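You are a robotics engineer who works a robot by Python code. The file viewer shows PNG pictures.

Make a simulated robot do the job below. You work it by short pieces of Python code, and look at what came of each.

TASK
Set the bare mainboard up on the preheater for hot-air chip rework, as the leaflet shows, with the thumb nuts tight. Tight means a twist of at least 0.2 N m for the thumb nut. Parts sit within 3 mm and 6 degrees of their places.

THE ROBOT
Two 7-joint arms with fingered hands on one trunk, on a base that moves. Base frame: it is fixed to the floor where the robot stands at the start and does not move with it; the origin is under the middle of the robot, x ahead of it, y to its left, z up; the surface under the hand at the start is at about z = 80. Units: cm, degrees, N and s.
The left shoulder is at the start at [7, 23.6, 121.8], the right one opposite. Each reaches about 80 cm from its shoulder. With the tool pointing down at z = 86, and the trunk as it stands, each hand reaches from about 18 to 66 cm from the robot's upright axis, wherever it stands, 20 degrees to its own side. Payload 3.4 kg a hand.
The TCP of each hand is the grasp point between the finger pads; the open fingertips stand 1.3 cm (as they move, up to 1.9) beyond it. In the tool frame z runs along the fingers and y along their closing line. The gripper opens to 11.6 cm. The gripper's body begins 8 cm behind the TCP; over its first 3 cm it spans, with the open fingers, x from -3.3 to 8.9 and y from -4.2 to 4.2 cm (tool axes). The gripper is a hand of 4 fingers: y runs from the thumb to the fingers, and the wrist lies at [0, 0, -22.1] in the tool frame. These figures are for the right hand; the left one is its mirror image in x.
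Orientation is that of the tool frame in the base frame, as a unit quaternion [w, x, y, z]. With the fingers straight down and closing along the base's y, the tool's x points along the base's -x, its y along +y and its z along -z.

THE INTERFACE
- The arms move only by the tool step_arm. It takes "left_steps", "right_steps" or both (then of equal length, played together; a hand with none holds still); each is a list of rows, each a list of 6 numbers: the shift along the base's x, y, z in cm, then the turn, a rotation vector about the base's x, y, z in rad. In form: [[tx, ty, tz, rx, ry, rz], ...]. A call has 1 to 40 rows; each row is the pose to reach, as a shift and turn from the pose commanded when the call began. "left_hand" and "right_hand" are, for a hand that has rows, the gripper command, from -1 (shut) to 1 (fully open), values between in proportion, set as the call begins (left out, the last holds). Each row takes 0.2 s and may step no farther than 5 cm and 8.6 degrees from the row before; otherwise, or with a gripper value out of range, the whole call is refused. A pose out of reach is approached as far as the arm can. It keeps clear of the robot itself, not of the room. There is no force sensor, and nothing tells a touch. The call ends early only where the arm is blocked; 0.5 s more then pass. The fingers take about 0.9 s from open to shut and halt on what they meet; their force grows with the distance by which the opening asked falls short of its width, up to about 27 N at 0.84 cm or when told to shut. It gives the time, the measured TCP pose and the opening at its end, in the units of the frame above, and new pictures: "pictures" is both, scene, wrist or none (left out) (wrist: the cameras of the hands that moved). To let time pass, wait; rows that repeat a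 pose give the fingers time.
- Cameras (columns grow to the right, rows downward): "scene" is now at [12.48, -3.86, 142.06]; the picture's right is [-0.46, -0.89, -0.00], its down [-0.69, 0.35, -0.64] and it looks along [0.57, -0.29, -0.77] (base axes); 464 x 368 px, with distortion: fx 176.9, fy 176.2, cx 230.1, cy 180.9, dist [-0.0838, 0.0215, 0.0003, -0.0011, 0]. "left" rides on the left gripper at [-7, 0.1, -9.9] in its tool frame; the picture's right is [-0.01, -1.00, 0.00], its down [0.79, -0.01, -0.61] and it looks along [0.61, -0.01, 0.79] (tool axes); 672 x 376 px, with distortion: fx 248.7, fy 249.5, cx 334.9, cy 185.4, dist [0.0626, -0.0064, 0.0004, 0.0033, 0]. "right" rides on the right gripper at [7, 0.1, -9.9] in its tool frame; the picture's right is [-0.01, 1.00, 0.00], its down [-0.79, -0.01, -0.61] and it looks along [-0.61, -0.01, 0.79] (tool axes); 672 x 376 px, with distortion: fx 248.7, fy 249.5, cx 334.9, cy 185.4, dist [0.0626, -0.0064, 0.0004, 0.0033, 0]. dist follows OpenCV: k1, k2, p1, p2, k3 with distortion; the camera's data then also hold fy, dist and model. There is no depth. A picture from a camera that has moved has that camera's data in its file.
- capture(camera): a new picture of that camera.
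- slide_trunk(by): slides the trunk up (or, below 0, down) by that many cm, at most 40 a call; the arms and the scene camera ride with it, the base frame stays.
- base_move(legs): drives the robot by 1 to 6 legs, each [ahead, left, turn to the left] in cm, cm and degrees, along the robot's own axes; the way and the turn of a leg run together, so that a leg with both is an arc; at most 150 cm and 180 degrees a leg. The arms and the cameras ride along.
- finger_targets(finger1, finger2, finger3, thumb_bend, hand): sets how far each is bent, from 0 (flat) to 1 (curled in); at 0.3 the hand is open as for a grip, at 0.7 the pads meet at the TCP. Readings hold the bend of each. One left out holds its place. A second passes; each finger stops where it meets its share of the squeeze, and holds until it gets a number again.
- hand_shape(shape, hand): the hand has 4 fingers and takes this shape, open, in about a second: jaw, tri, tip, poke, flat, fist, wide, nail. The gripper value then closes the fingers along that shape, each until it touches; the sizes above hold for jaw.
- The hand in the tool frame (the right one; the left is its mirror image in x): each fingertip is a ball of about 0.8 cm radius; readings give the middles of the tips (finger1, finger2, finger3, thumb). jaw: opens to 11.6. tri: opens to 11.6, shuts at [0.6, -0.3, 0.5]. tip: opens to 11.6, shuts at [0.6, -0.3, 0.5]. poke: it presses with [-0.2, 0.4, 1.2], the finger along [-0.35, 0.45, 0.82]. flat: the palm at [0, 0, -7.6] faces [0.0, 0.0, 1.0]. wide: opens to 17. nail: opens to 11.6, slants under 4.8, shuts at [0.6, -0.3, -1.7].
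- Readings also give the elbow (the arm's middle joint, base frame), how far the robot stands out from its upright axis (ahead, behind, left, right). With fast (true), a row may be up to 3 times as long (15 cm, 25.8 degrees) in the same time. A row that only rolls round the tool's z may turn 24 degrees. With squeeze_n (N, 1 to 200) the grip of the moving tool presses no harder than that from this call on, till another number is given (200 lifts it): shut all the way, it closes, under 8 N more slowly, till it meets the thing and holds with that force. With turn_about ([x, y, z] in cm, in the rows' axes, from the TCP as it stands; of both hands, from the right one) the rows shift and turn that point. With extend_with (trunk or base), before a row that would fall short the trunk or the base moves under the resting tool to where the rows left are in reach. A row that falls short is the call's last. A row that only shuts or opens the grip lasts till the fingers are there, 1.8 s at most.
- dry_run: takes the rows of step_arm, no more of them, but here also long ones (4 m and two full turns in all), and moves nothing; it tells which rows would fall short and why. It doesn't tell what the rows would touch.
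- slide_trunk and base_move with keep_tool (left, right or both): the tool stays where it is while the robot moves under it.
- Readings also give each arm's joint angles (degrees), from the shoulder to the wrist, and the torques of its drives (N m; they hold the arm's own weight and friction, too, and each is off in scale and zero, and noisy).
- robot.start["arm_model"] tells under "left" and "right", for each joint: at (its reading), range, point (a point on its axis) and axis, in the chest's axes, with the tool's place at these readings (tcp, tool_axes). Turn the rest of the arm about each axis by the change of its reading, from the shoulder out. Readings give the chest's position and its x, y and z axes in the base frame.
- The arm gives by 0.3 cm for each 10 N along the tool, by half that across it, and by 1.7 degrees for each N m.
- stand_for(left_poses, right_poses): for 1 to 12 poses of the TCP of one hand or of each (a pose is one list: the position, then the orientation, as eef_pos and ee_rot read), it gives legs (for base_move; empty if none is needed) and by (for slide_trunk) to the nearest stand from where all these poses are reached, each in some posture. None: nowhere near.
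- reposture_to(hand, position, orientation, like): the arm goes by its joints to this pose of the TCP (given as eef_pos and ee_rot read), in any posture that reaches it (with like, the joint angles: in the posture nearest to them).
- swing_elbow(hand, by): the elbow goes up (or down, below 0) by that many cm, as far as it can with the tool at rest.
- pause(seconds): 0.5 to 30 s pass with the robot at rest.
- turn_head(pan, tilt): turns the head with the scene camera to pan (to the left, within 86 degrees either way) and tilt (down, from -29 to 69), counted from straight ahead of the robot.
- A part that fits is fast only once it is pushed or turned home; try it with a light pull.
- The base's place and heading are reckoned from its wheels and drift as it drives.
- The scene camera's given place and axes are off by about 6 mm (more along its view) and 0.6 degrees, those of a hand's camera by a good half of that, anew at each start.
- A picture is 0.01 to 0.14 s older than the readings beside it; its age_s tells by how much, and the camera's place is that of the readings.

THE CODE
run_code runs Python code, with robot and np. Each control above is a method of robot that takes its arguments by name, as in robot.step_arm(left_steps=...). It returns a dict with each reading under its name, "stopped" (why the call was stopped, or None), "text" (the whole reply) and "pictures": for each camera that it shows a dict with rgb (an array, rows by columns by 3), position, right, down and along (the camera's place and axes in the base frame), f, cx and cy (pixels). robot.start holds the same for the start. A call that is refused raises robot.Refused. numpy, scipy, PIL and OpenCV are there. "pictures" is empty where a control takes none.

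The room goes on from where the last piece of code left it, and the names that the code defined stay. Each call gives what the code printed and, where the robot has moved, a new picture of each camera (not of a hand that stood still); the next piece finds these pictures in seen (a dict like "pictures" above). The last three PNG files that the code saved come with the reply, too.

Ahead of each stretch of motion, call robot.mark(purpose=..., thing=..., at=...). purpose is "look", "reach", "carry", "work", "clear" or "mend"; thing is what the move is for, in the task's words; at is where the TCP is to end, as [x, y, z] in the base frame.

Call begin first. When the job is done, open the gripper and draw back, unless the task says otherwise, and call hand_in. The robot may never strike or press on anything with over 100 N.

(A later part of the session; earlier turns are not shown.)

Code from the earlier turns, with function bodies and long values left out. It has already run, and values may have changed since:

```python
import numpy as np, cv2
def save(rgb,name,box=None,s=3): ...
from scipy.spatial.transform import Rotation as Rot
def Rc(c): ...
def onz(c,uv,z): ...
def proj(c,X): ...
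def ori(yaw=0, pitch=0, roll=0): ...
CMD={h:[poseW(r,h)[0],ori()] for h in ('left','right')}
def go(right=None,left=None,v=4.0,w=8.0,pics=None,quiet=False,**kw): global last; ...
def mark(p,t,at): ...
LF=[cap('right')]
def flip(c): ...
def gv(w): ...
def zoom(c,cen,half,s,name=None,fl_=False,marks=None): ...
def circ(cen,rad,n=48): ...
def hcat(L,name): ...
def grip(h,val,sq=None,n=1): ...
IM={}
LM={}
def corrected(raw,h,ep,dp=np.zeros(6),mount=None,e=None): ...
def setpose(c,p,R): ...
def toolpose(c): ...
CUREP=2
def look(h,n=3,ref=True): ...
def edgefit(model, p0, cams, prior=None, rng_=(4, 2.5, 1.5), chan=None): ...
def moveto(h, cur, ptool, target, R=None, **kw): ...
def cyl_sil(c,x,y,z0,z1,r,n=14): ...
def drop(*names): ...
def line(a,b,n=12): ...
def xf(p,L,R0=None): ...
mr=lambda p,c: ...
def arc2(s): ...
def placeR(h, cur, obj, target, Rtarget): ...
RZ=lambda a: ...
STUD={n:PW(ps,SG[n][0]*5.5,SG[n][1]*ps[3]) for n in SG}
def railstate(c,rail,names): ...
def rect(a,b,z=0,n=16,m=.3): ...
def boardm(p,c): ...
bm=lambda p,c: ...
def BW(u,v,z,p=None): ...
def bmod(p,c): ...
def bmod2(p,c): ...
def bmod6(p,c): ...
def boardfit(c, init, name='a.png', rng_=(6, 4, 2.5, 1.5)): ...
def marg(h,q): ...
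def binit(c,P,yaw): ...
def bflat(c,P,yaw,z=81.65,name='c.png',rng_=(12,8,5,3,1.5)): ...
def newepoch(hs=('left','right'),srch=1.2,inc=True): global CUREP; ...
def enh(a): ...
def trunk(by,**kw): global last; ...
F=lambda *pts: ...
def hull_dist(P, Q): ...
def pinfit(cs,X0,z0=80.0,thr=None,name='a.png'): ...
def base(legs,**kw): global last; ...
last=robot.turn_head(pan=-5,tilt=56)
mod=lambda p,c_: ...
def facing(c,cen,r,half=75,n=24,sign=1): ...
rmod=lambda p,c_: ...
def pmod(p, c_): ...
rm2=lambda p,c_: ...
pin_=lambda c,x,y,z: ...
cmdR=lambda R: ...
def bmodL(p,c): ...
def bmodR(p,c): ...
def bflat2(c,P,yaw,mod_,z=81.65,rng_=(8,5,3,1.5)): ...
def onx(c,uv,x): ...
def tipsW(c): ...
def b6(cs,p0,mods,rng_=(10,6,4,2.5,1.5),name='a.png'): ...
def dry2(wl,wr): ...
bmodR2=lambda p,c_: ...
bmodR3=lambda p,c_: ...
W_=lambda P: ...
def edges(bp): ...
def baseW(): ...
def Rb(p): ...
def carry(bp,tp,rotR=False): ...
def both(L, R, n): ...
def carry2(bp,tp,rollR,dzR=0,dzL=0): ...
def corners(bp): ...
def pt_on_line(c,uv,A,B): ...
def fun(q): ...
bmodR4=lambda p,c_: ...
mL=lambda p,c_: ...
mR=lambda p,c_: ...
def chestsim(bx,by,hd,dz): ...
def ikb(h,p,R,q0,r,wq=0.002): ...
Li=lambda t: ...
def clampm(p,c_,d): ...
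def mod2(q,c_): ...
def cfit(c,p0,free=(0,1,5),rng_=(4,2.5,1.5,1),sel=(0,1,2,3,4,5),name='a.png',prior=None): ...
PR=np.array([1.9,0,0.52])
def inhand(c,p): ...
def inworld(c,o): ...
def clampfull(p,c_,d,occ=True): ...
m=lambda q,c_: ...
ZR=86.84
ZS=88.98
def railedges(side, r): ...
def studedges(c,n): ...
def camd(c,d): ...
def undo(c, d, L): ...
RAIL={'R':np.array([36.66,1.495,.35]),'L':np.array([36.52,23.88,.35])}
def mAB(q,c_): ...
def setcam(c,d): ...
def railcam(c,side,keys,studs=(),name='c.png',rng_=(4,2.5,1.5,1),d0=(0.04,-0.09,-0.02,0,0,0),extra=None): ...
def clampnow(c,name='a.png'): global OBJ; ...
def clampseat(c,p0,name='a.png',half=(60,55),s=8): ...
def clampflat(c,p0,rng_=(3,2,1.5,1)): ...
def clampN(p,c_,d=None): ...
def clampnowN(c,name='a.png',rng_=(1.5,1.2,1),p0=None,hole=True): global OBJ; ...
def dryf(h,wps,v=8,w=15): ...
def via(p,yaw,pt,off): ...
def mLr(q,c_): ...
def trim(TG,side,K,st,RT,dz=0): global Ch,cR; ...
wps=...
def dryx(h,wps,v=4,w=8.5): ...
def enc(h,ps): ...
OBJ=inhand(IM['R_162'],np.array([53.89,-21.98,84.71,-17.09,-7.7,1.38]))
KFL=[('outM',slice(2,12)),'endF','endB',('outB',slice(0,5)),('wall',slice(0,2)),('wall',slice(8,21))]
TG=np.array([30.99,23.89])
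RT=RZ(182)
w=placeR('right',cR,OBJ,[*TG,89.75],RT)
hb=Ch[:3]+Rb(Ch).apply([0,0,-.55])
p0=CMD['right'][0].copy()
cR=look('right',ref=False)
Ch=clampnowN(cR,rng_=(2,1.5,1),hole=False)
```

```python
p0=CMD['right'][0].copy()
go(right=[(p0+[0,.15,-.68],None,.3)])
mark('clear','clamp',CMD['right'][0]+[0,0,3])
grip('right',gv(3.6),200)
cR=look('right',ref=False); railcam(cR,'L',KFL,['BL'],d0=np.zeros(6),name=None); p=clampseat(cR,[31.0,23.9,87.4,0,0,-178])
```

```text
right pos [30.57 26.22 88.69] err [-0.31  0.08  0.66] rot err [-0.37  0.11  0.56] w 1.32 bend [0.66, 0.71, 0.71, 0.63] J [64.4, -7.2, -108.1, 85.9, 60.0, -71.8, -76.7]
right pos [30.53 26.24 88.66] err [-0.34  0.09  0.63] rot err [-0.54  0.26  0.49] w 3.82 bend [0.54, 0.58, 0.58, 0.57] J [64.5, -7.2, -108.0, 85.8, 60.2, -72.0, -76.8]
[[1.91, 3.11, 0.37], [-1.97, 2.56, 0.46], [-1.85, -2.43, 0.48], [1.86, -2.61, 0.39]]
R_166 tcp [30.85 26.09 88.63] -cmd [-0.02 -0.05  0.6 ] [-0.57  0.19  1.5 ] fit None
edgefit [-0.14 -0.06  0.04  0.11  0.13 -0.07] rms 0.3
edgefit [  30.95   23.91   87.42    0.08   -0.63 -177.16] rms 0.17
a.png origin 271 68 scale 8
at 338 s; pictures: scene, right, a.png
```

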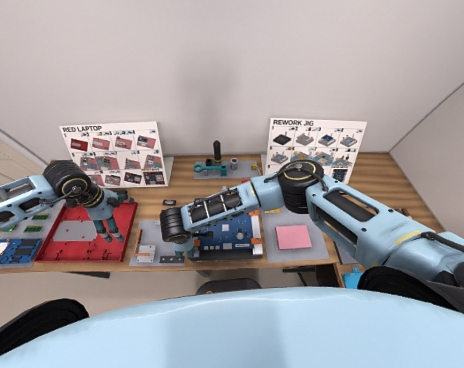

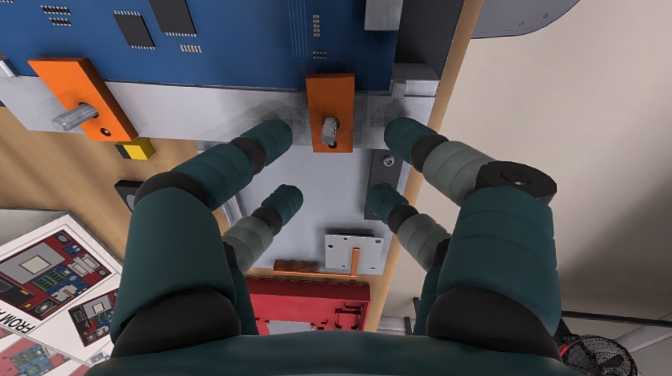

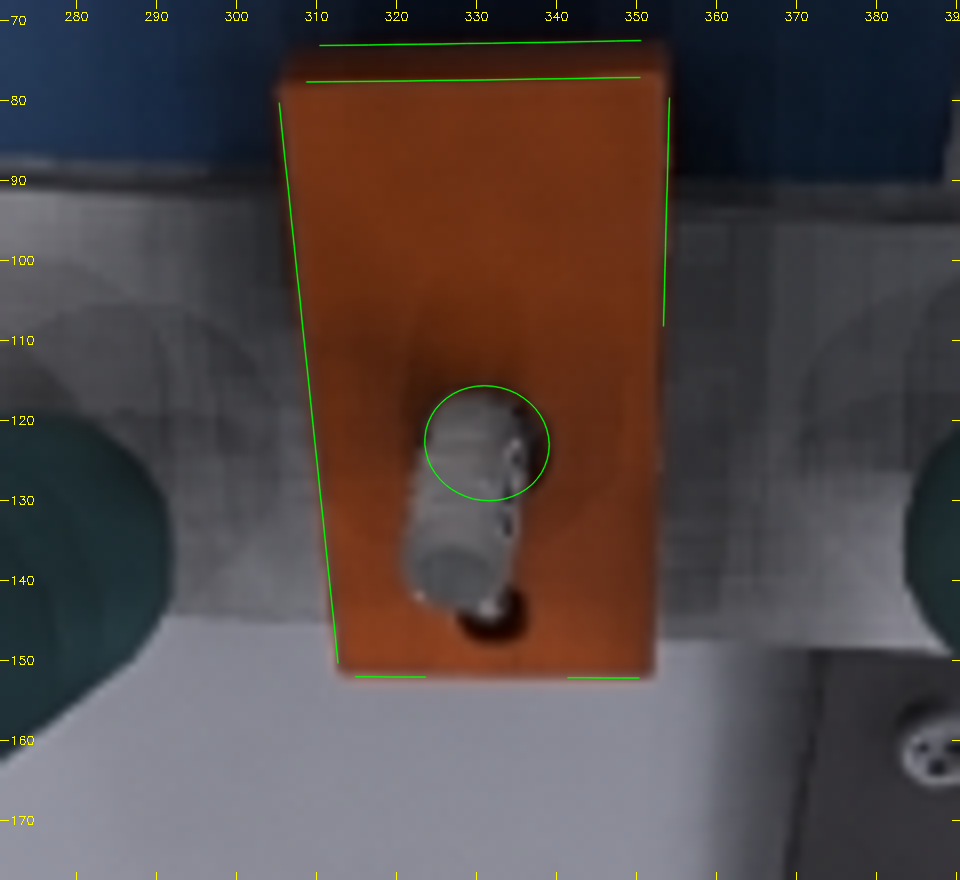

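```python
zoom(IM['R_162'],(228,85),(70,85),7,'a.png'); zoom(IM['R_149'],(400,195),(90,40),8,'b.png')
print(len(LF),[type(x) for x in LF])
for n in ('n1','n2','n3','n4','fan'): print(n,LM[n]['X'])
print(onz(IM['R_159'],F((697,472),(870,470)),80.0))
```

```text
a.png origin 158 0 scale 7
b.png origin 310 155 scale 8
3 [<class 'dict'>, <class 'dict'>, <class 'dict'>]
n1 [ 45.33 -25.03  81.61]
n2 [ 49.73 -24.48  81.61]
n3 [ 49.79 -20.3   81.61]
n4 [ 52.01 -15.75  81.61]
fan [ 53.22 -32.16  81.  ]
[[ 55.99 -28.95  80.  ]
 [ 49.92 -29.21  80.  ]]
at 338 s; pictures: a.png, b.png
```

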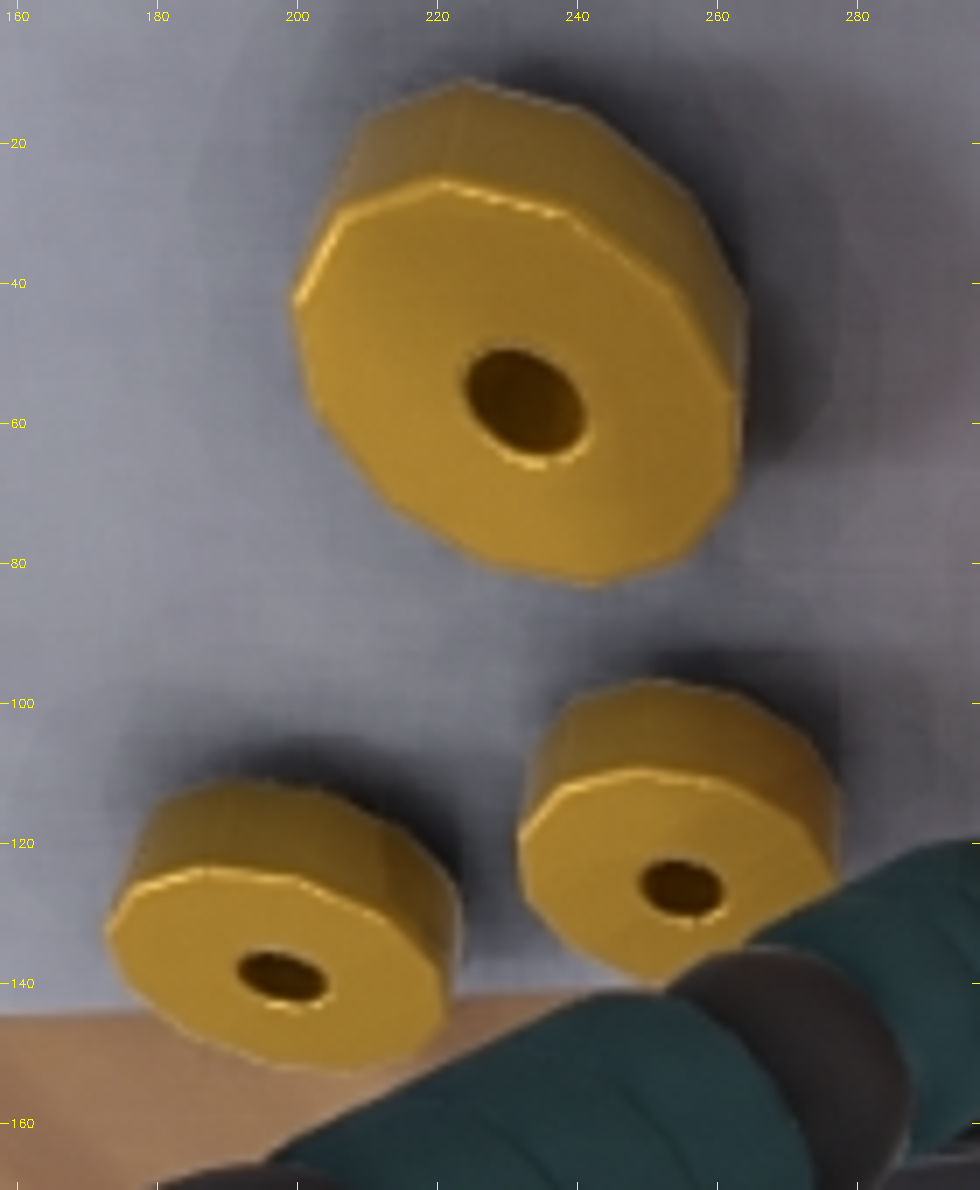

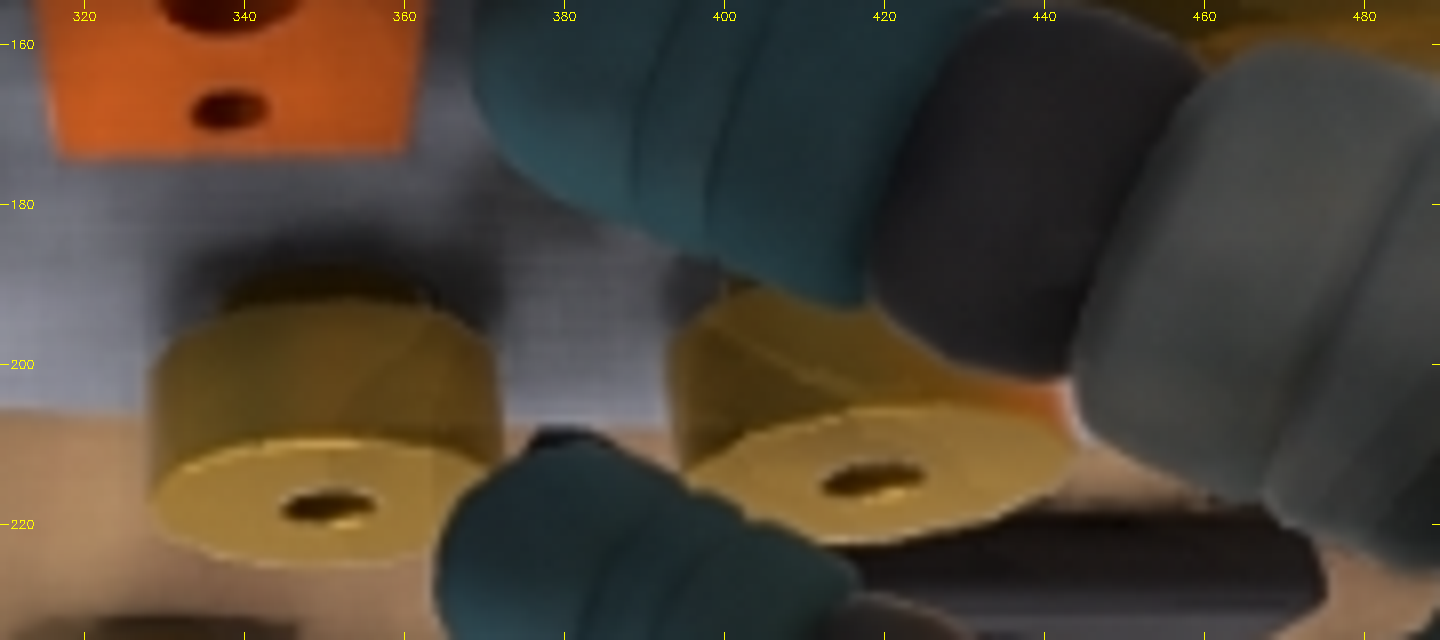

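```python
def nutm(p,c_,d,vis=None,skip=None,bottom=True,bore=True):
    R_,rb_,h=d; Rn=Rb(p); a=np.radians(np.arange(13)*30); V=np.c_[R_*np.cos(a),R_*np.sin(a),0*a]
    if vis is None: vis=nutvis(p,c_,skip)
    out=[]
    for i in range(12):
        A,B=V[i]+(V[i+1]-V[i])*.12,V[i]+(V[i+1]-V[i])*.88
        if vis[i][0]: out.append(line(A,B,4))
        if vis[i][1] and bottom: out.append(line(A-[0,0,h],B-[0,0,h],4))
    if bore: out.append(circ([0,0,0],rb_,16))
    return xf(p,out)
def nutvis(p,c_,skip=None):
    Rn=Rb(p); v=Rn.inv().apply(np.array(c_['position'])-p[:3]); out=[]
    for i in range(12):
        n=np.array([np.cos(np.radians(i*30+15)),np.sin(np.radians(i*30+15)),0]); f=(v-1.2*n)@n/np.linalg.norm(v[:2]); ok=True
        if skip is not None: ok=abs(Rn.apply(n)@skip)<0.62
        out.append((ok,ok and f>0.25))
    return out
NUT={}; ND=[1.24,.31,1.0]
def nutfit(cs,p0,free=(0,1,5),dims=False,rng_=(3,2,1.5,1),skip=None,name=None,prior=None,scan=True,**kw):
    p0=np.array(p0,float); free=list(free); best=None
    for ph in ((0,10,20) if scan else (0,)):
        pp=p0.copy(); pp[3:]=np.degrees((Rb(p0)*RZ(ph)).as_rotvec()); vis={c_['name']:nutvis(pp,c_,skip) for c_ in cs}
        def full(q): p=pp.copy(); p[free]=q[:len(free)]; return p
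        m=lambda q,c_: nutm(full(q),c_,q[len(free):] if dims else ND,vis[c_['name']],**kw)
        buf=io.StringIO()
        with contextlib.redirect_stdout(buf): q=edgefit(m,np.r_[pp[free],ND if dims else []],cs,prior,rng_=rng_)
        r=float(buf.getvalue().split('rms')[-1])
        if best is None or r<best[0]: best=(r,full(q),q[len(free):],[m(q,c_) for c_ in cs])
    print('nut',best[1],best[2],'rms',best[0])
    if name: hcat([zoom(c_,proj(c_,best[1][None,:3])[0]-[0,5],(48,48),8 if len(cs)<3 else 5,None,marks=[(proj(c_,L),(0,255,0),'l') for L in M]) for c_,M in zip(cs,best[3])],name)
    return best[1],best[2]
import io,contextlib
NUT['n3'],d=nutfit([IM['R_162'],IM['R_159'],IM['R_151']],[49.79,-20.3,81.61,0,0,0],free=(0,1,2,5),dims=True,name='a.png',rng_=(4,3,2,1)); ND=list(d)
NUT['n1'],_=nutfit([IM['R_162'],IM['R_159'],IM['R_148']],[46.3,-25.3,81.61,0,0,0],free=(0,1,2,5),name='b.png',rng_=(6,4,2,1))
NUT['n2'],_=nutfit([IM['R_162'],IM['R_121']],[49.73,-24.48,81.61,0,0,0])
NUT['n4'],_=nutfit([IM['R_133'],IM['R_121'],IM['R_135']],[52.0,-15.75,81.61,0,0,0],name='c.png')
```

```text
nut [ 49.79 -20.29  81.58   0.     0.     1.98] [1.28 0.33 1.01] rms 0.28
nut [ 46.15 -25.2   81.63   0.     0.     1.93] [] rms 0.37
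nut [ 49.64 -24.39  81.61   0.     0.     0.97] [] rms 0.31
nut [ 51.93 -15.75  81.61   0.     0.    25.12] [] rms 0.32
at 338 s; pictures: a.png, b.png, c.png
```

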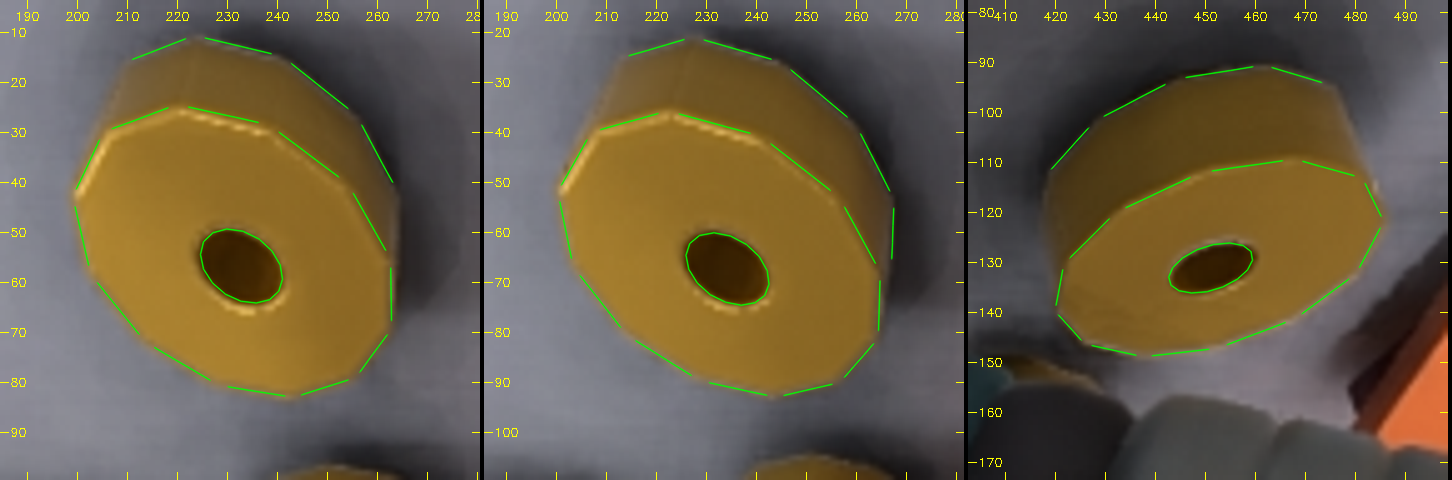

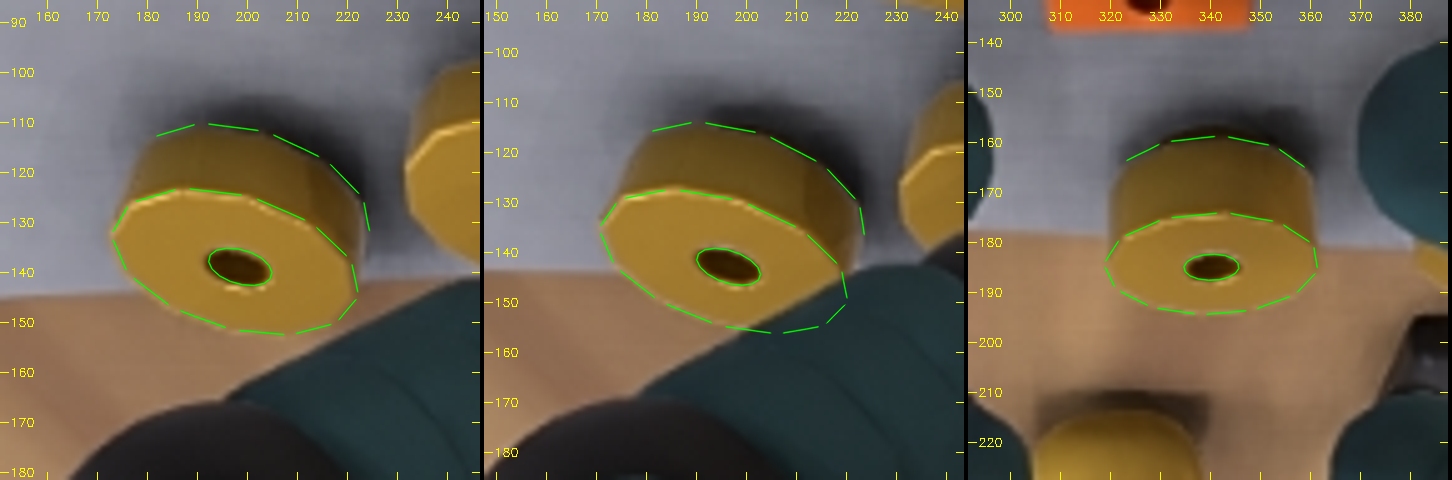

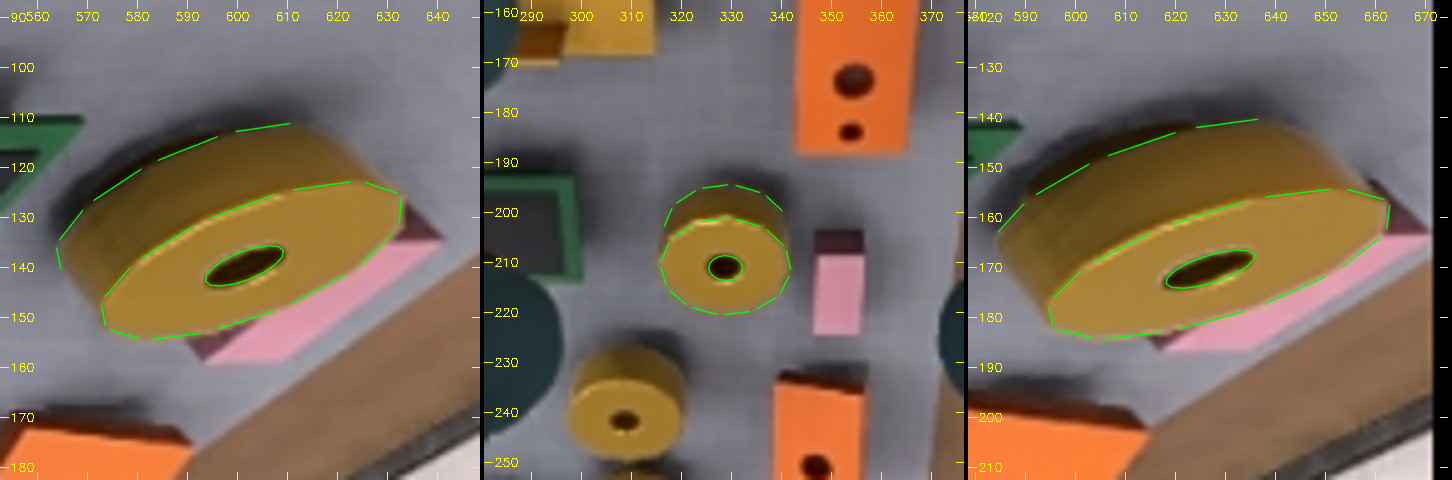

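```python
PIT=4.8
def nutR(yaw,pit=PIT): return ori(yaw,pit)
N=NUT['n4']; Rg=nutR(10); drop('n4')
wps=[(CMD['right'][0]+[0,0,3.4],None,1.8),(*via([37,4,93],50,PIT,PR),4.8),(*via([50,-13.5,88],14,PIT,PR),4.8),(*via(N[:3]+[-.55,-.1,2.0],10,PIT,PR),2.2)]
dryx('right',wps)
mark('reach','thumb nut',N[:3]-Rg.apply(PR))
go(right=wps,w=8.5,right_hand=gv(3.5))
cR=look('right'); print(tipsW(cR)); N,_=nutfit([cR],N,name='a.png',rng_=(6,4,2,1)); save(flip(cR),'b.png',None,2.2)
```

```text
15 every row is in reach
right pos [ 53.   -15.35  84.85] err [-0.2   0.18  0.56] rot err [0.08 0.58 0.37] w 3.6 bend [0.58, 0.58, 0.58, 0.58] J [63.8, 47.7, -97.5, 76.9, 75.3, -56.3, -62.9]
R_167 tcp [ 53.8  -15.23  84.89] -cmd [0.6 0.3 0.6] [0.06 0.65 1.25] fit (3, 0.21, array([-0.16, -0.04, -0.01, -0.03,  0.09, -0.04]))
[[ 51.52 -13.03  84.32]
 [ 55.21 -12.3   84.67]
 [ 56.14 -17.37  84.55]
 [ 52.42 -18.09  84.37]]
nut [ 51.95 -15.74  81.61   0.     0.    27.16] [] rms 0.2
at 342 s; pictures: scene, right, a.png, b.png
```

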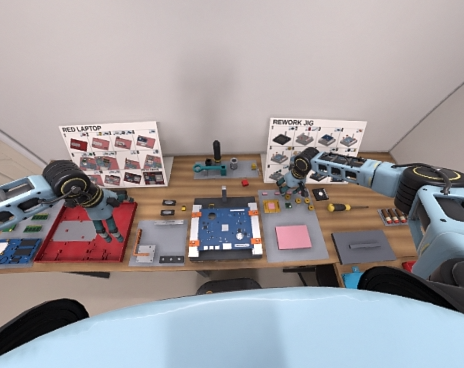

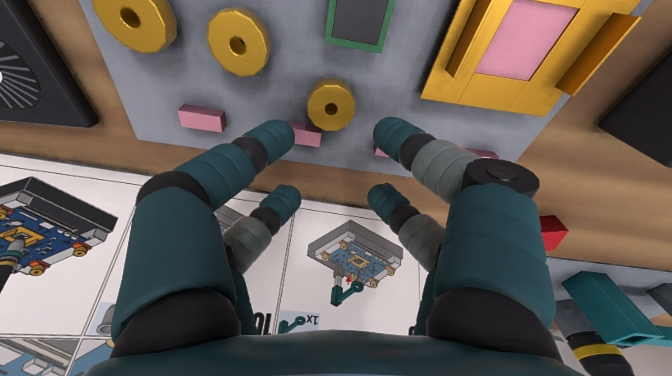

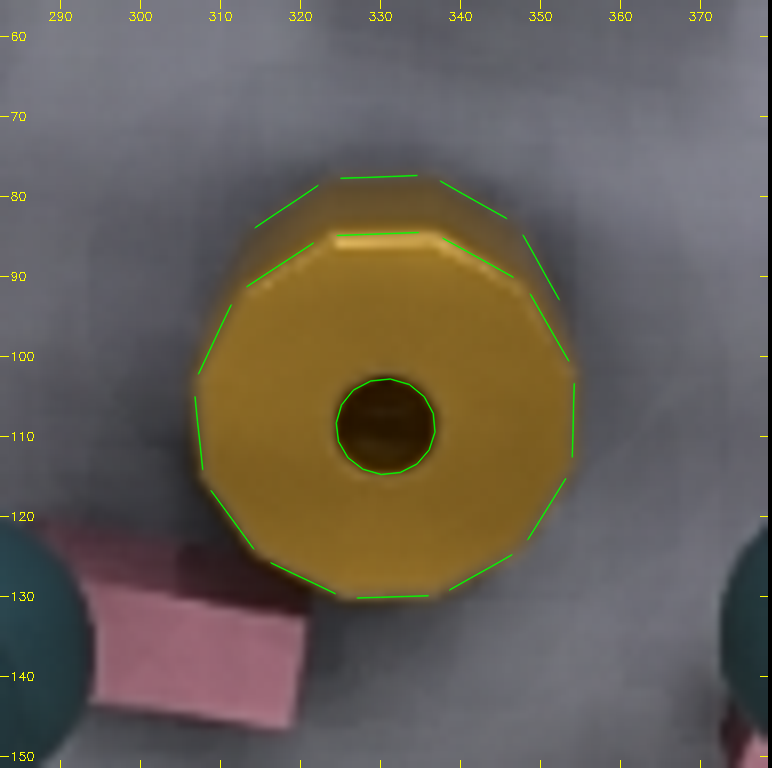

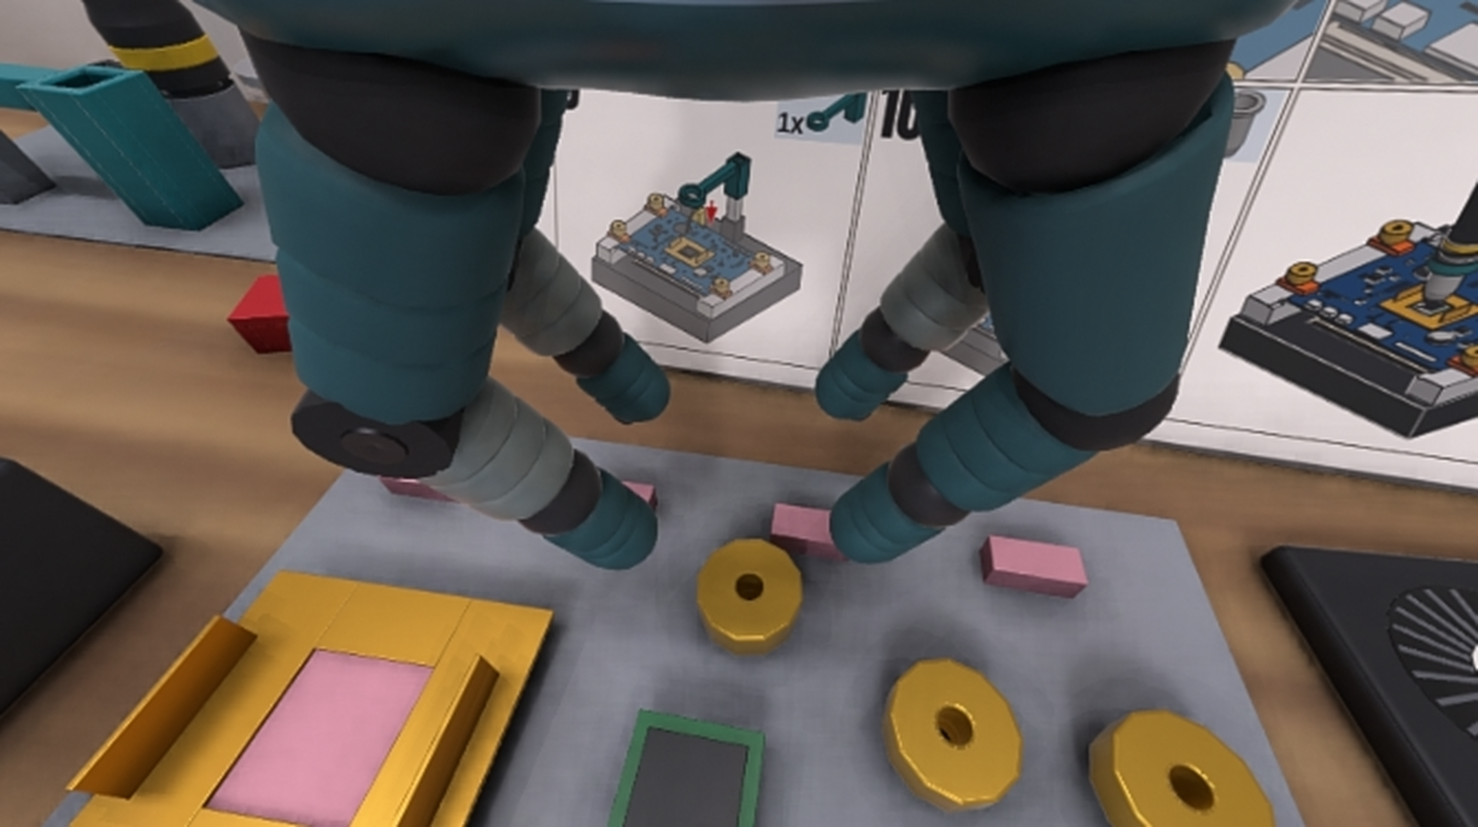

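```python
Rg=nutR(N[5]-15); w=moveto('right',cR,PR,N[:3]+[0,0,-.28],Rg); go(right=[(*w,.8)])
cR=look('right'); print(tipsW(cR))
grip('right',-1,14); cR=look('right'); print(tipsW(cR))
def tooly(c): return toolpose(c)[1].apply([0,1,0])
N,_=nutfit([cR],N,free=(0,1,2,5),name='a.png',rng_=(4,2,1),skip=tooly(cR),scan=False,prior=[1,1,.15,10]); OBJ=inhand(cR,N); print(OBJ[0])
```

```text
right pos [ 52.87 -15.36  82.26] err [-0.3   0.29  0.86] rot err [0.27 0.1  0.37] w 3.6 bend [0.58, 0.58, 0.58, 0.58] J [60.6, 45.5, -97.5, 72.6, 74.6, -52.0, -65.0]
R_168 tcp [ 53.72 -15.27  82.26] -cmd [0.55 0.38 0.86] [0.42 0.17 1.38] fit (3, 0.41, array([-0.12, -0.01,  0.02, -0.03,  0.03, -0.02]))
[[ 51.4  -13.11  81.65]
 [ 55.07 -12.41  82.04]
 [ 56.1  -17.36  81.95]
 [ 52.4  -18.15  81.7 ]]
right pos [ 52.87 -15.37  82.26] err [-0.3   0.28  0.86] rot err [0.47 0.25 0.5 ] w 2.22 bend [0.63, 0.58, 0.7, 0.61] J [60.6, 45.6, -97.5, 72.6, 74.7, -51.9, -65.1]
[[1.96, 1.84, 0.4], [-1.9, 2.5, 0.41], [-1.85, -0.79, 0.53], [1.89, -2.02, 0.44]]
R_169 tcp [ 53.66 -15.21  82.36] -cmd [0.49 0.44 0.96] [0.68 0.03 1.48] fit (3, 0.62, array([ 0.05,  0.08, -0.04,  0.03, -0.02,  0.03]))
[[ 51.39 -13.82  81.79]
 [ 55.   -12.35  82.16]
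 [ 55.67 -15.57  82.  ]
 [ 52.29 -17.57  81.72]]
nut [ 51.87 -15.7   81.72   0.     0.    25.44] [] rms 0.24
[ 1.9  -0.1   0.46]
at 344 s; pictures: scene, right, a.png
```

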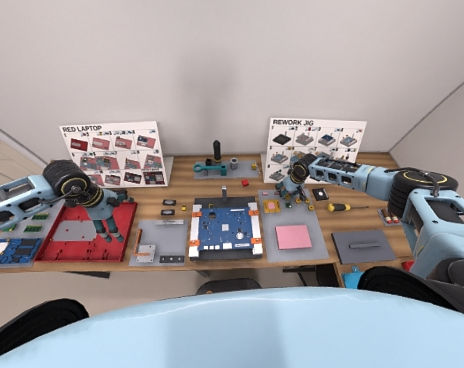

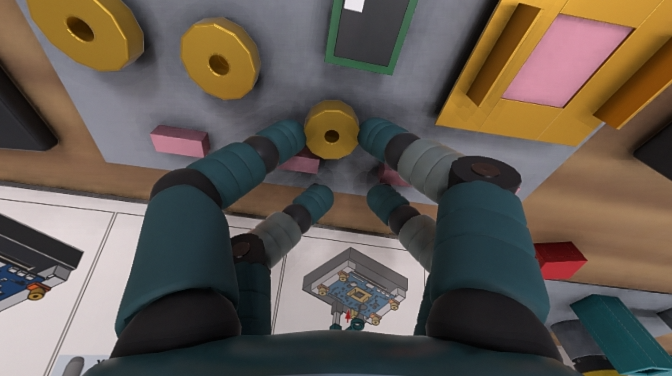

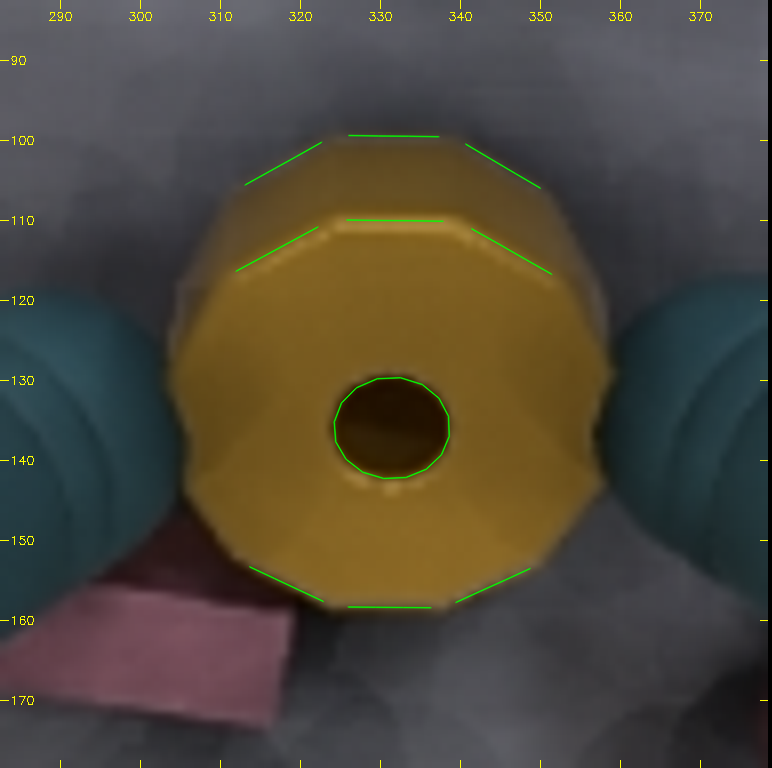

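```python
CL={'BR':np.array([42.09,1.47,87.39,0,0,4.3]),'FR':np.array([31.15,1.43,87.39,0,0,2.7]),'BL':np.array([41.98,23.98,87.39,0,0,-176.2]),'FL':np.array([30.96,23.91,87.39,0,0,-177.2])}
NUTON={}   # stud -> nut top z
def segdist(o,P,A,B):
    # distance between the sight segments o->P and the segment A-B
    t=np.linspace(0,1,9)[:,None]; Q=A+(B-A)*t; d=P-o; L=np.linalg.norm(d,axis=1); d=d/L[:,None]
    s=np.clip((Q-o)@d.T,0,L[None]-.05); return np.linalg.norm(o+s[...,None]*d[None]-Q[:,None],axis=-1).min(0)
def fingercaps(c,h='right'):
    pt,Rt=toolpose(c); out=[]
    for t in np.array(c.get('tips',last[h+'_fingertips'])):
        pass
    tips=np.array(c.get('tips',last[h+'_fingertips']))
    for t,sg in zip(tips,(1,1,-1,-1)):
        y=sg*t[1]
        if t[2]<-1.4 and y<4.5: k=np.array([t[0],sg*(5.0+.3*y),-5.2])
        else: k=np.array([t[0],sg*(2.9+.5*y+(0.5 if sg<0 else 0)),-4.3])
        b=np.array([t[0],sg*2.0,-8.6]); W=lambda x:pt+Rt.apply(x)
        out+=[(W(t),W(k),1.25),(W(k),W(k),1.9),(W(k),W(b),1.85)]
    return out
def boxhit(o,P,cen,R,half,eps=.06):
    a=R.inv().apply(o-cen); d=R.inv().apply(P-o); L=np.linalg.norm(d,axis=1); d=np.where(np.abs(d)<1e-9,1e-9,d)
    t1=(-np.array(half)-a)/d; t2=(np.array(half)-a)/d; lo=np.minimum(t1,t2).max(1); hi=np.maximum(t1,t2).min(1)
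    return (hi>lo)&(hi>0)&(lo<1-eps/L)
def visible(c,L,caps=(),boxes=(),minlen=3):
    o=np.array(c['position']); out=[]
    for l in L:
        ok=((l-o)@np.array(c['along'])>1.5); uv=proj(c,l); d=(l-o)@Rc(c); ok&=(np.abs(d[:,0]/d[:,2])<1.35)&(np.abs(d[:,1]/d[:,2])<.8)
        ok&=(uv[:,0]>5)&(uv[:,0]<666)&(uv[:,1]>5)&(uv[:,1]<322)
        for A,B,r in caps: ok&=segdist(o,l,A,B)>r
        for cen,R,half in boxes: ok&=~boxhit(o,l,cen,R,half)
        i=0
        while i<len(l):
            j=i
            while j<len(l) and ok[j]: j+=1
            if j-i>=minlen: out.append(l[i:j])
            i=j+1
    return out
def clampedges(p):
    return xf(p,[line([-.9,2,0],[.9,2,0],8),line([-.9,-1.6,0],[.9,-1.6,0],8),line([-1,1.9,0],[-1,-1.5,0],14),line([1,1.9,0],[1,-1.5,0],14)])
def jigmodel(c,caps=(),clamps=True,skipclamp=()):
    caps=list(caps)+fingercaps(c,c['h']); o=np.array(c['position'])
    caps+=[(np.r_[STUD[n],z-.3],np.r_[STUD[n],z-.7],1.55) for n,z in NUTON.items()]
    scaps=[(np.r_[STUD[n],87.3],np.r_[STUD[n],88.9],.42) for n in STUD]
    bx=[(p[:3]+Rb(p).apply([0,.2,-.275]),Rb(p),[1.12,1.92,.36]) for p in CL.values()]
    L=[]
    for side in 'RL':
        sg=1 if side=='R' else -1; r=RAIL[side]; P=[r[0],r[1],ZR,0,0,r[2]]
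        l=[line([-9.8,-sg*1.6,0],[9.8,-sg*1.6,0],50),line([10,-sg*1.4,0],[10,sg*.9,0],10),line([-10,-sg*1.4,0],[-10,sg*.9,0],10)]
        if sg*(o[1]-r[1])>2.5: l.append(line([-7.6,sg*1.133,0],[7.6,sg*1.133,0],40))
        L+=visible(c,xf(P,l),caps+scaps,bx)
    for n in STUD:
        if n not in NUTON: L+=visible(c,cyl_sil(c,*STUD[n],87.6,ZS-.2,.3,8)+[circ([*STUD[n],ZS],.2,12)],caps)
    if clamps:
        for n,p in CL.items():
            if n not in skipclamp: L+=visible(c,clampedges(p),caps+scaps)
    return L
def jigcam(c,caps=(),name='c.png',rng_=(4,2.5,1.5,1),extra=None,**kw):
    L=jigmodel(c,caps,**kw)+(extra or []); m=lambda d,c_: undo(c_,d,L)
    d=edgefit(m,np.zeros(6),[c],prior=[.25]*3+[.25]*3,rng_=rng_)
    if name: zoom(c,(336,165),(336,165),2,name,marks=[(proj(c,l),(0,255,0),'l') for l in m(d,c)])
    setcam(c,d); return d
def nutcap(c):
    p=inworld(c,OBJ); return [(p[:3]-[0,0,.3],p[:3]-[0,0,.8],1.55)]
def nutnow(c,name='a.png',rng_=(3,2,1),p0=None):
    global OBJ
    p0=inworld(c,OBJ) if p0 is None else p0; R0=Rb(p0); vis=nutvis(p0,c,tooly(c))
    full=lambda q: np.r_[q[:3],np.degrees((Rot.from_rotvec(np.radians(q[3:]))*R0).as_rotvec())]
    m=lambda q,c_: nutm(full(q),c_,ND,vis)
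    q=edgefit(m,np.r_[p0[:3],0,0,0],[c],prior=[1,1,1,8,8,30],rng_=rng_); p=full(q); OBJ=inhand(c,p); ax=Rb(p).apply([0,0,1])
    print('in hand',OBJ[0],'bottom',p[:3]-1.45*ax,'tilt',np.degrees(ax[:2]))
    if name: zoom(c,(334,125),(60,55),8,name,marks=[(proj(c,L),(0,255,0),'l') for L in m(q,c)])
    return p
mark('carry','thumb nut',np.r_[STUD['FR'],90]-nutR(135).apply(PR))
go(right=[(CMD['right'][0]+[0,0,2.4],None,1.2)],quiet=True)
cR=look('right'); N=nutnow(cR,'b.png')
wps=[(*via([46,-11,91],55,PIT,OBJ[0]),4),(*via([33.5,0,91.2],125,PIT,OBJ[0]),4),(*via([*(STUD['FR']+[-.35,-.1]),90.5],135,PIT,OBJ[0]),2)]
dryx('right',wps)
```

```text
R_170 tcp [ 53.83 -15.48  84.48] -cmd [0.67 0.17 0.67] [-0.11  0.44  1.4 ] fit (3, 0.11, array([-0.09, -0.01, -0.  , -0.01,  0.04, -0.01]))
edgefit [ 52.12 -15.97  83.77  -0.69  -2.56  -2.21] rms 0.16
in hand [ 1.83 -0.12  0.55] bottom [ 52.18 -16.01  82.32] tilt [-2.11  1.52]
b.png origin 274 70 scale 8
17 every row is in reach
at 346 s; pictures: scene, right, b.png
```

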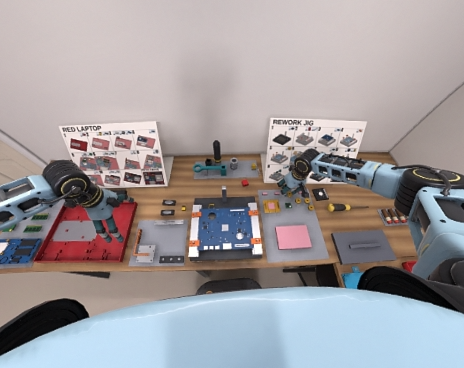

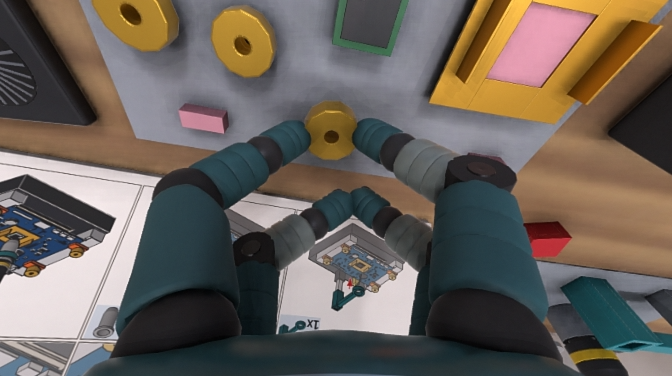

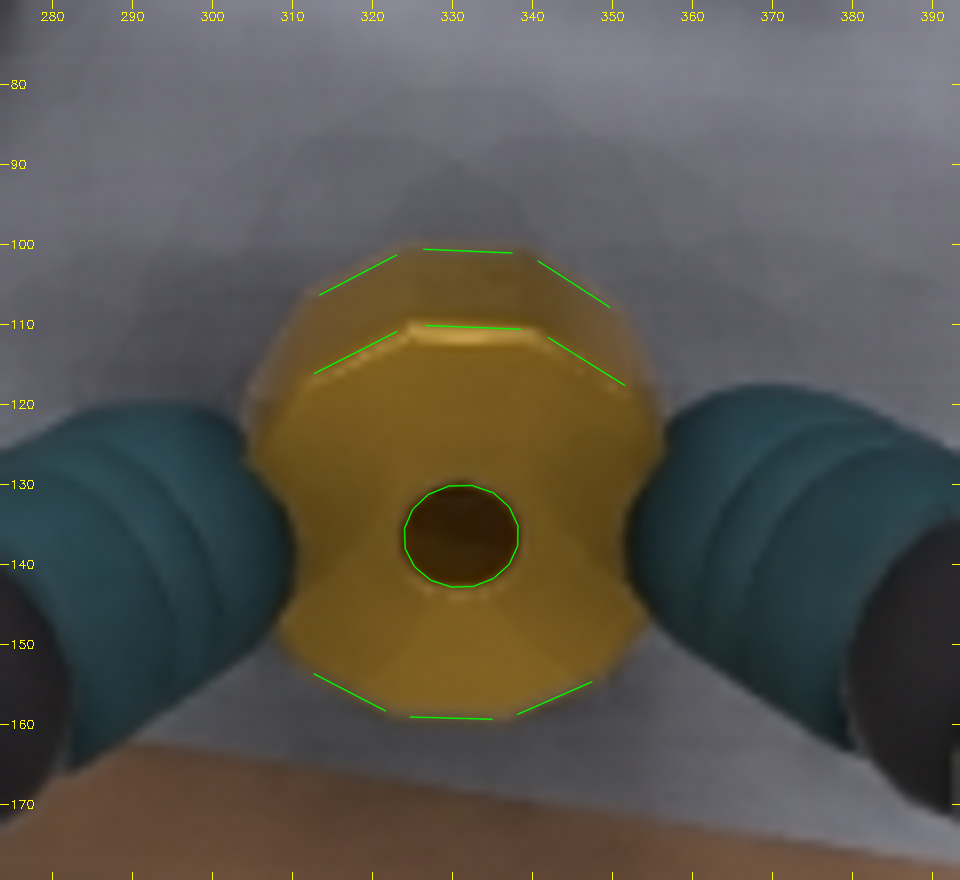

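```python
go(right=wps,w=8.5)
cR=look('right',ref=False); N=nutnow(cR,None); jigcam(cR,nutcap(cR)); N=nutnow(cR)
```

```text
right pos [29.06  2.57 91.73] err [-0.41  0.04  0.52] rot err [-0.07 -0.26  0.45] w 1.98 bend [0.65, 0.67, 0.76, 0.62] J [72.3, 43.1, -112.3, 128.5, 60.0, -69.3, -130.7]
R_171 tcp [29.81  2.34 91.71] -cmd [ 0.34 -0.19  0.51] [-0.22 -0.34  1.52] fit None
edgefit [31.23  1.13 91.18 -1.35 -2.66  1.42] rms 0.34
in hand [ 1.9  -0.09  0.39] bottom [31.3   1.15 89.73] tilt [-3.04 -0.82]
edgefit [-0.15 -0.03  0.11 -0.08  0.06 -0.2 ] rms 0.23
c.png origin 0 0 scale 2
edgefit [31.09  1.09 91.31 -0.34  0.09  0.77] rms 0.33
in hand [ 1.91 -0.1   0.37] bottom [31.17  1.1  89.86] tilt [-2.89 -0.43]
a.png origin 274 70 scale 8
at 350 s; pictures: scene, right, c.png, a.png
```

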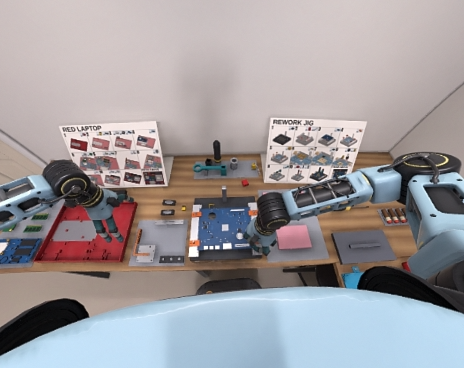

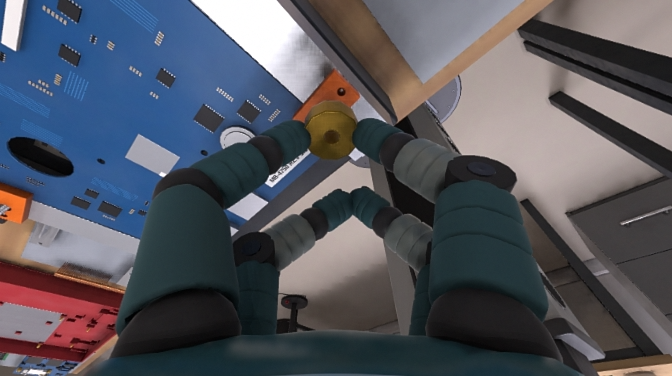

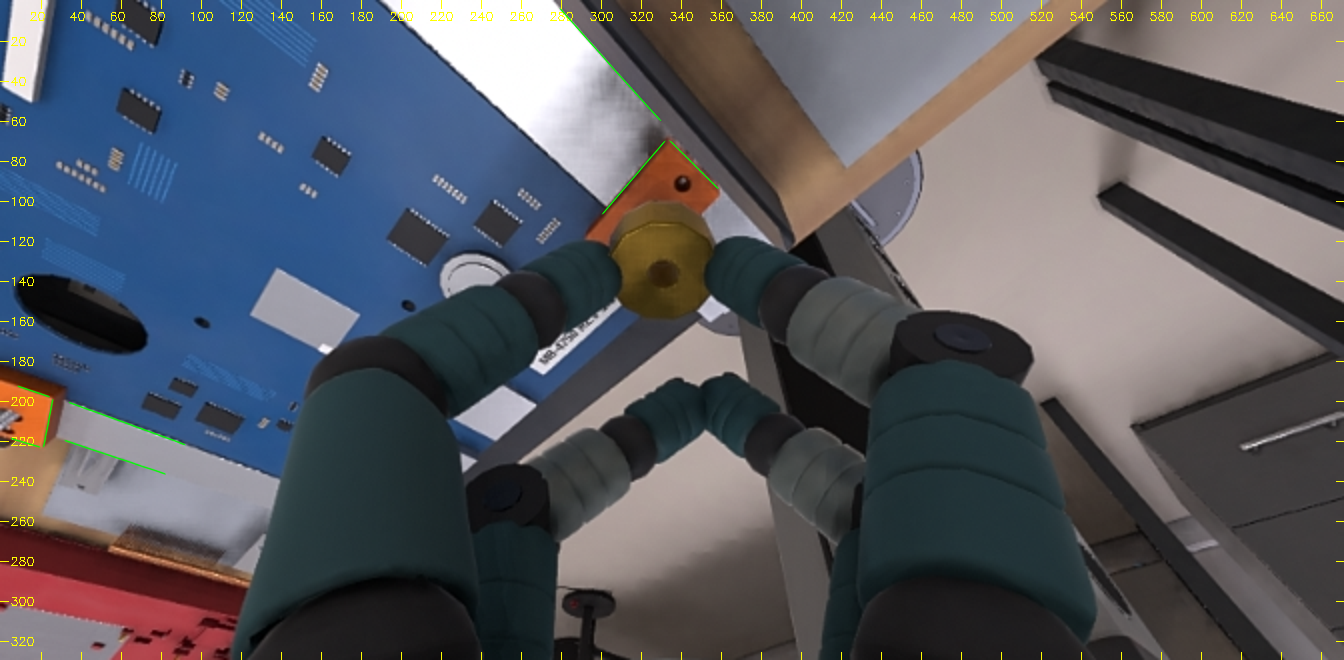

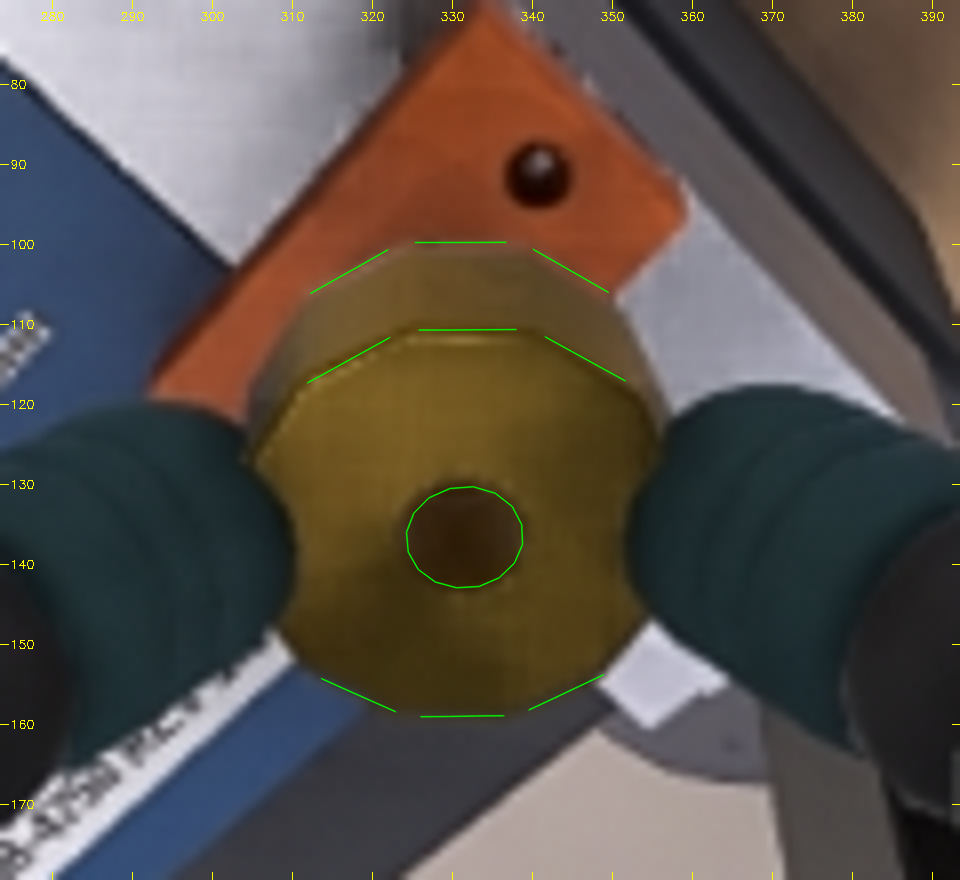

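```python
BP=np.array([36.6,12.72,86.8,0,0,.2])
def boardedges(c,p,caps,edges_=True):
    bx=[(q_[:3]+Rb(q_).apply([0,.2,-.275]),Rb(q_),[1.12,1.92,.36]) for q_ in CL.values()]
    L=[line([8,-9,0],[8,9,0],40),line([-8,-9.3,0],[-8,-4.8,0],12)] if edges_ else []
    if PADVIS: L+=[line([-1.1,-1.27,0],[1.1,-1.27,0],6),line([-.7,1.27,0],[1.1,1.27,0],6),line([1.27,-1.1,0],[1.27,1.1,0],6),line([-1.27,-1.1,0],[-1.27,.7,0],6)]
    L+=[circ([4.76,4.96,0],1.6,32)]
    return [Rb(p).inv().apply(l-p[:3]) for l in visible(c,xf(p,L),caps,bx)]
PADVIS=True
cs=[IM[k] for k in ('R_143','R_128','R_152','R_163','R_156')]
for c_ in cs: c_['tips']=[[1.9,1.5,-1.7 if c_['name'] in('R_143','R_152','R_156') else .5]]*2+[[-1.9,-1.5,-1.7 if c_['name'] in('R_143','R_152','R_156') else .5]]*2
def bedge(c_):
    o=np.array(c_['position']); L=[]
    if c_['name'] in('R_143','R_128'): L+=[line([-3,-10,0],[2.5,-10,0],10),line([8,-9.3,0],[8,-7,0],8),line([-8,-9.3,0],[-8,-6,0],8)]
    else: L+=[line([-3,10,0],[2.5,10,0],10),line([8,9.3,0],[8,7,0],8),line([-8,9.3,0],[-8,7.5,0],8)]
    return [Rb(BP).inv().apply(l-BP[:3]) for l in visible(c_,xf(BP,L))]
BE={c_['name']:bedge(c_) for c_ in cs}
q=edgefit(lambda q,c_: xf([q[0],q[1],86.8,0,0,q[2]],BE[c_['name']]),[36.6,12.72,.2],cs,rng_=(2,1.2,1)); BP[[0,1,5]]=q
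_jm=jigmodel
def jigmodel(c,caps=(),clamps=True,skipclamp=(),board=True):
    L=_jm(c,caps,clamps,skipclamp); caps=list(caps)+fingercaps(c,c['h'])+[(np.r_[STUD[n],z-.3],np.r_[STUD[n],z-.7],1.55) for n,z in NUTON.items()]; o=np.array(c['position'])
    scaps=[(np.r_[STUD[n],87.3],np.r_[STUD[n],88.9],.42) for n in STUD]; bx=[(p[:3]+Rb(p).apply([0,.2,-.275]),Rb(p),[1.12,1.92,.36]) for p in CL.values()]
    for side in 'RL':
        sg=1 if side=='R' else -1; r=RAIL[side]
        if sg*(o[1]-r[1])<=2.5: L+=visible(c,xf([r[0],r[1],ZR,0,0,r[2]],[line([-7.6,sg*1.133,0],[7.6,sg*1.133,0],40)]),caps+scaps,bx)
    if clamps:
        for n,p in CL.items():
            if n not in skipclamp: L+=visible(c,xf(p,[circ([0,-1.12,0],.21,12)]),caps+scaps)
    if board: L+=xf(BP,boardedges(c,BP,caps+scaps))
    return L
OBJ=(np.array([1.86,-.11,.5]),inhand(IM['R_169'],np.array([51.87,-15.7,81.72,0,0,24.]))[1])
setpose(cR,*corrected(cR['raw'],'right',CUREP)); jigcam(cR,nutcap(cR)); p=inworld(cR,OBJ); print(p[:3]-1.45*Rb(p).apply([0,0,1]),np.degrees(Rb(p).apply([0,0,1])))
```

```text
edgefit [36.63 12.84  0.61] rms 0.3
edgefit [-0.08 -0.04  0.09 -0.07 -0.1   0.03] rms 0.34
c.png origin 0 0 scale 2
[31.17  1.11 89.7 ] [-1.33  0.43 57.28]
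at 350 s; pictures: c.png
```

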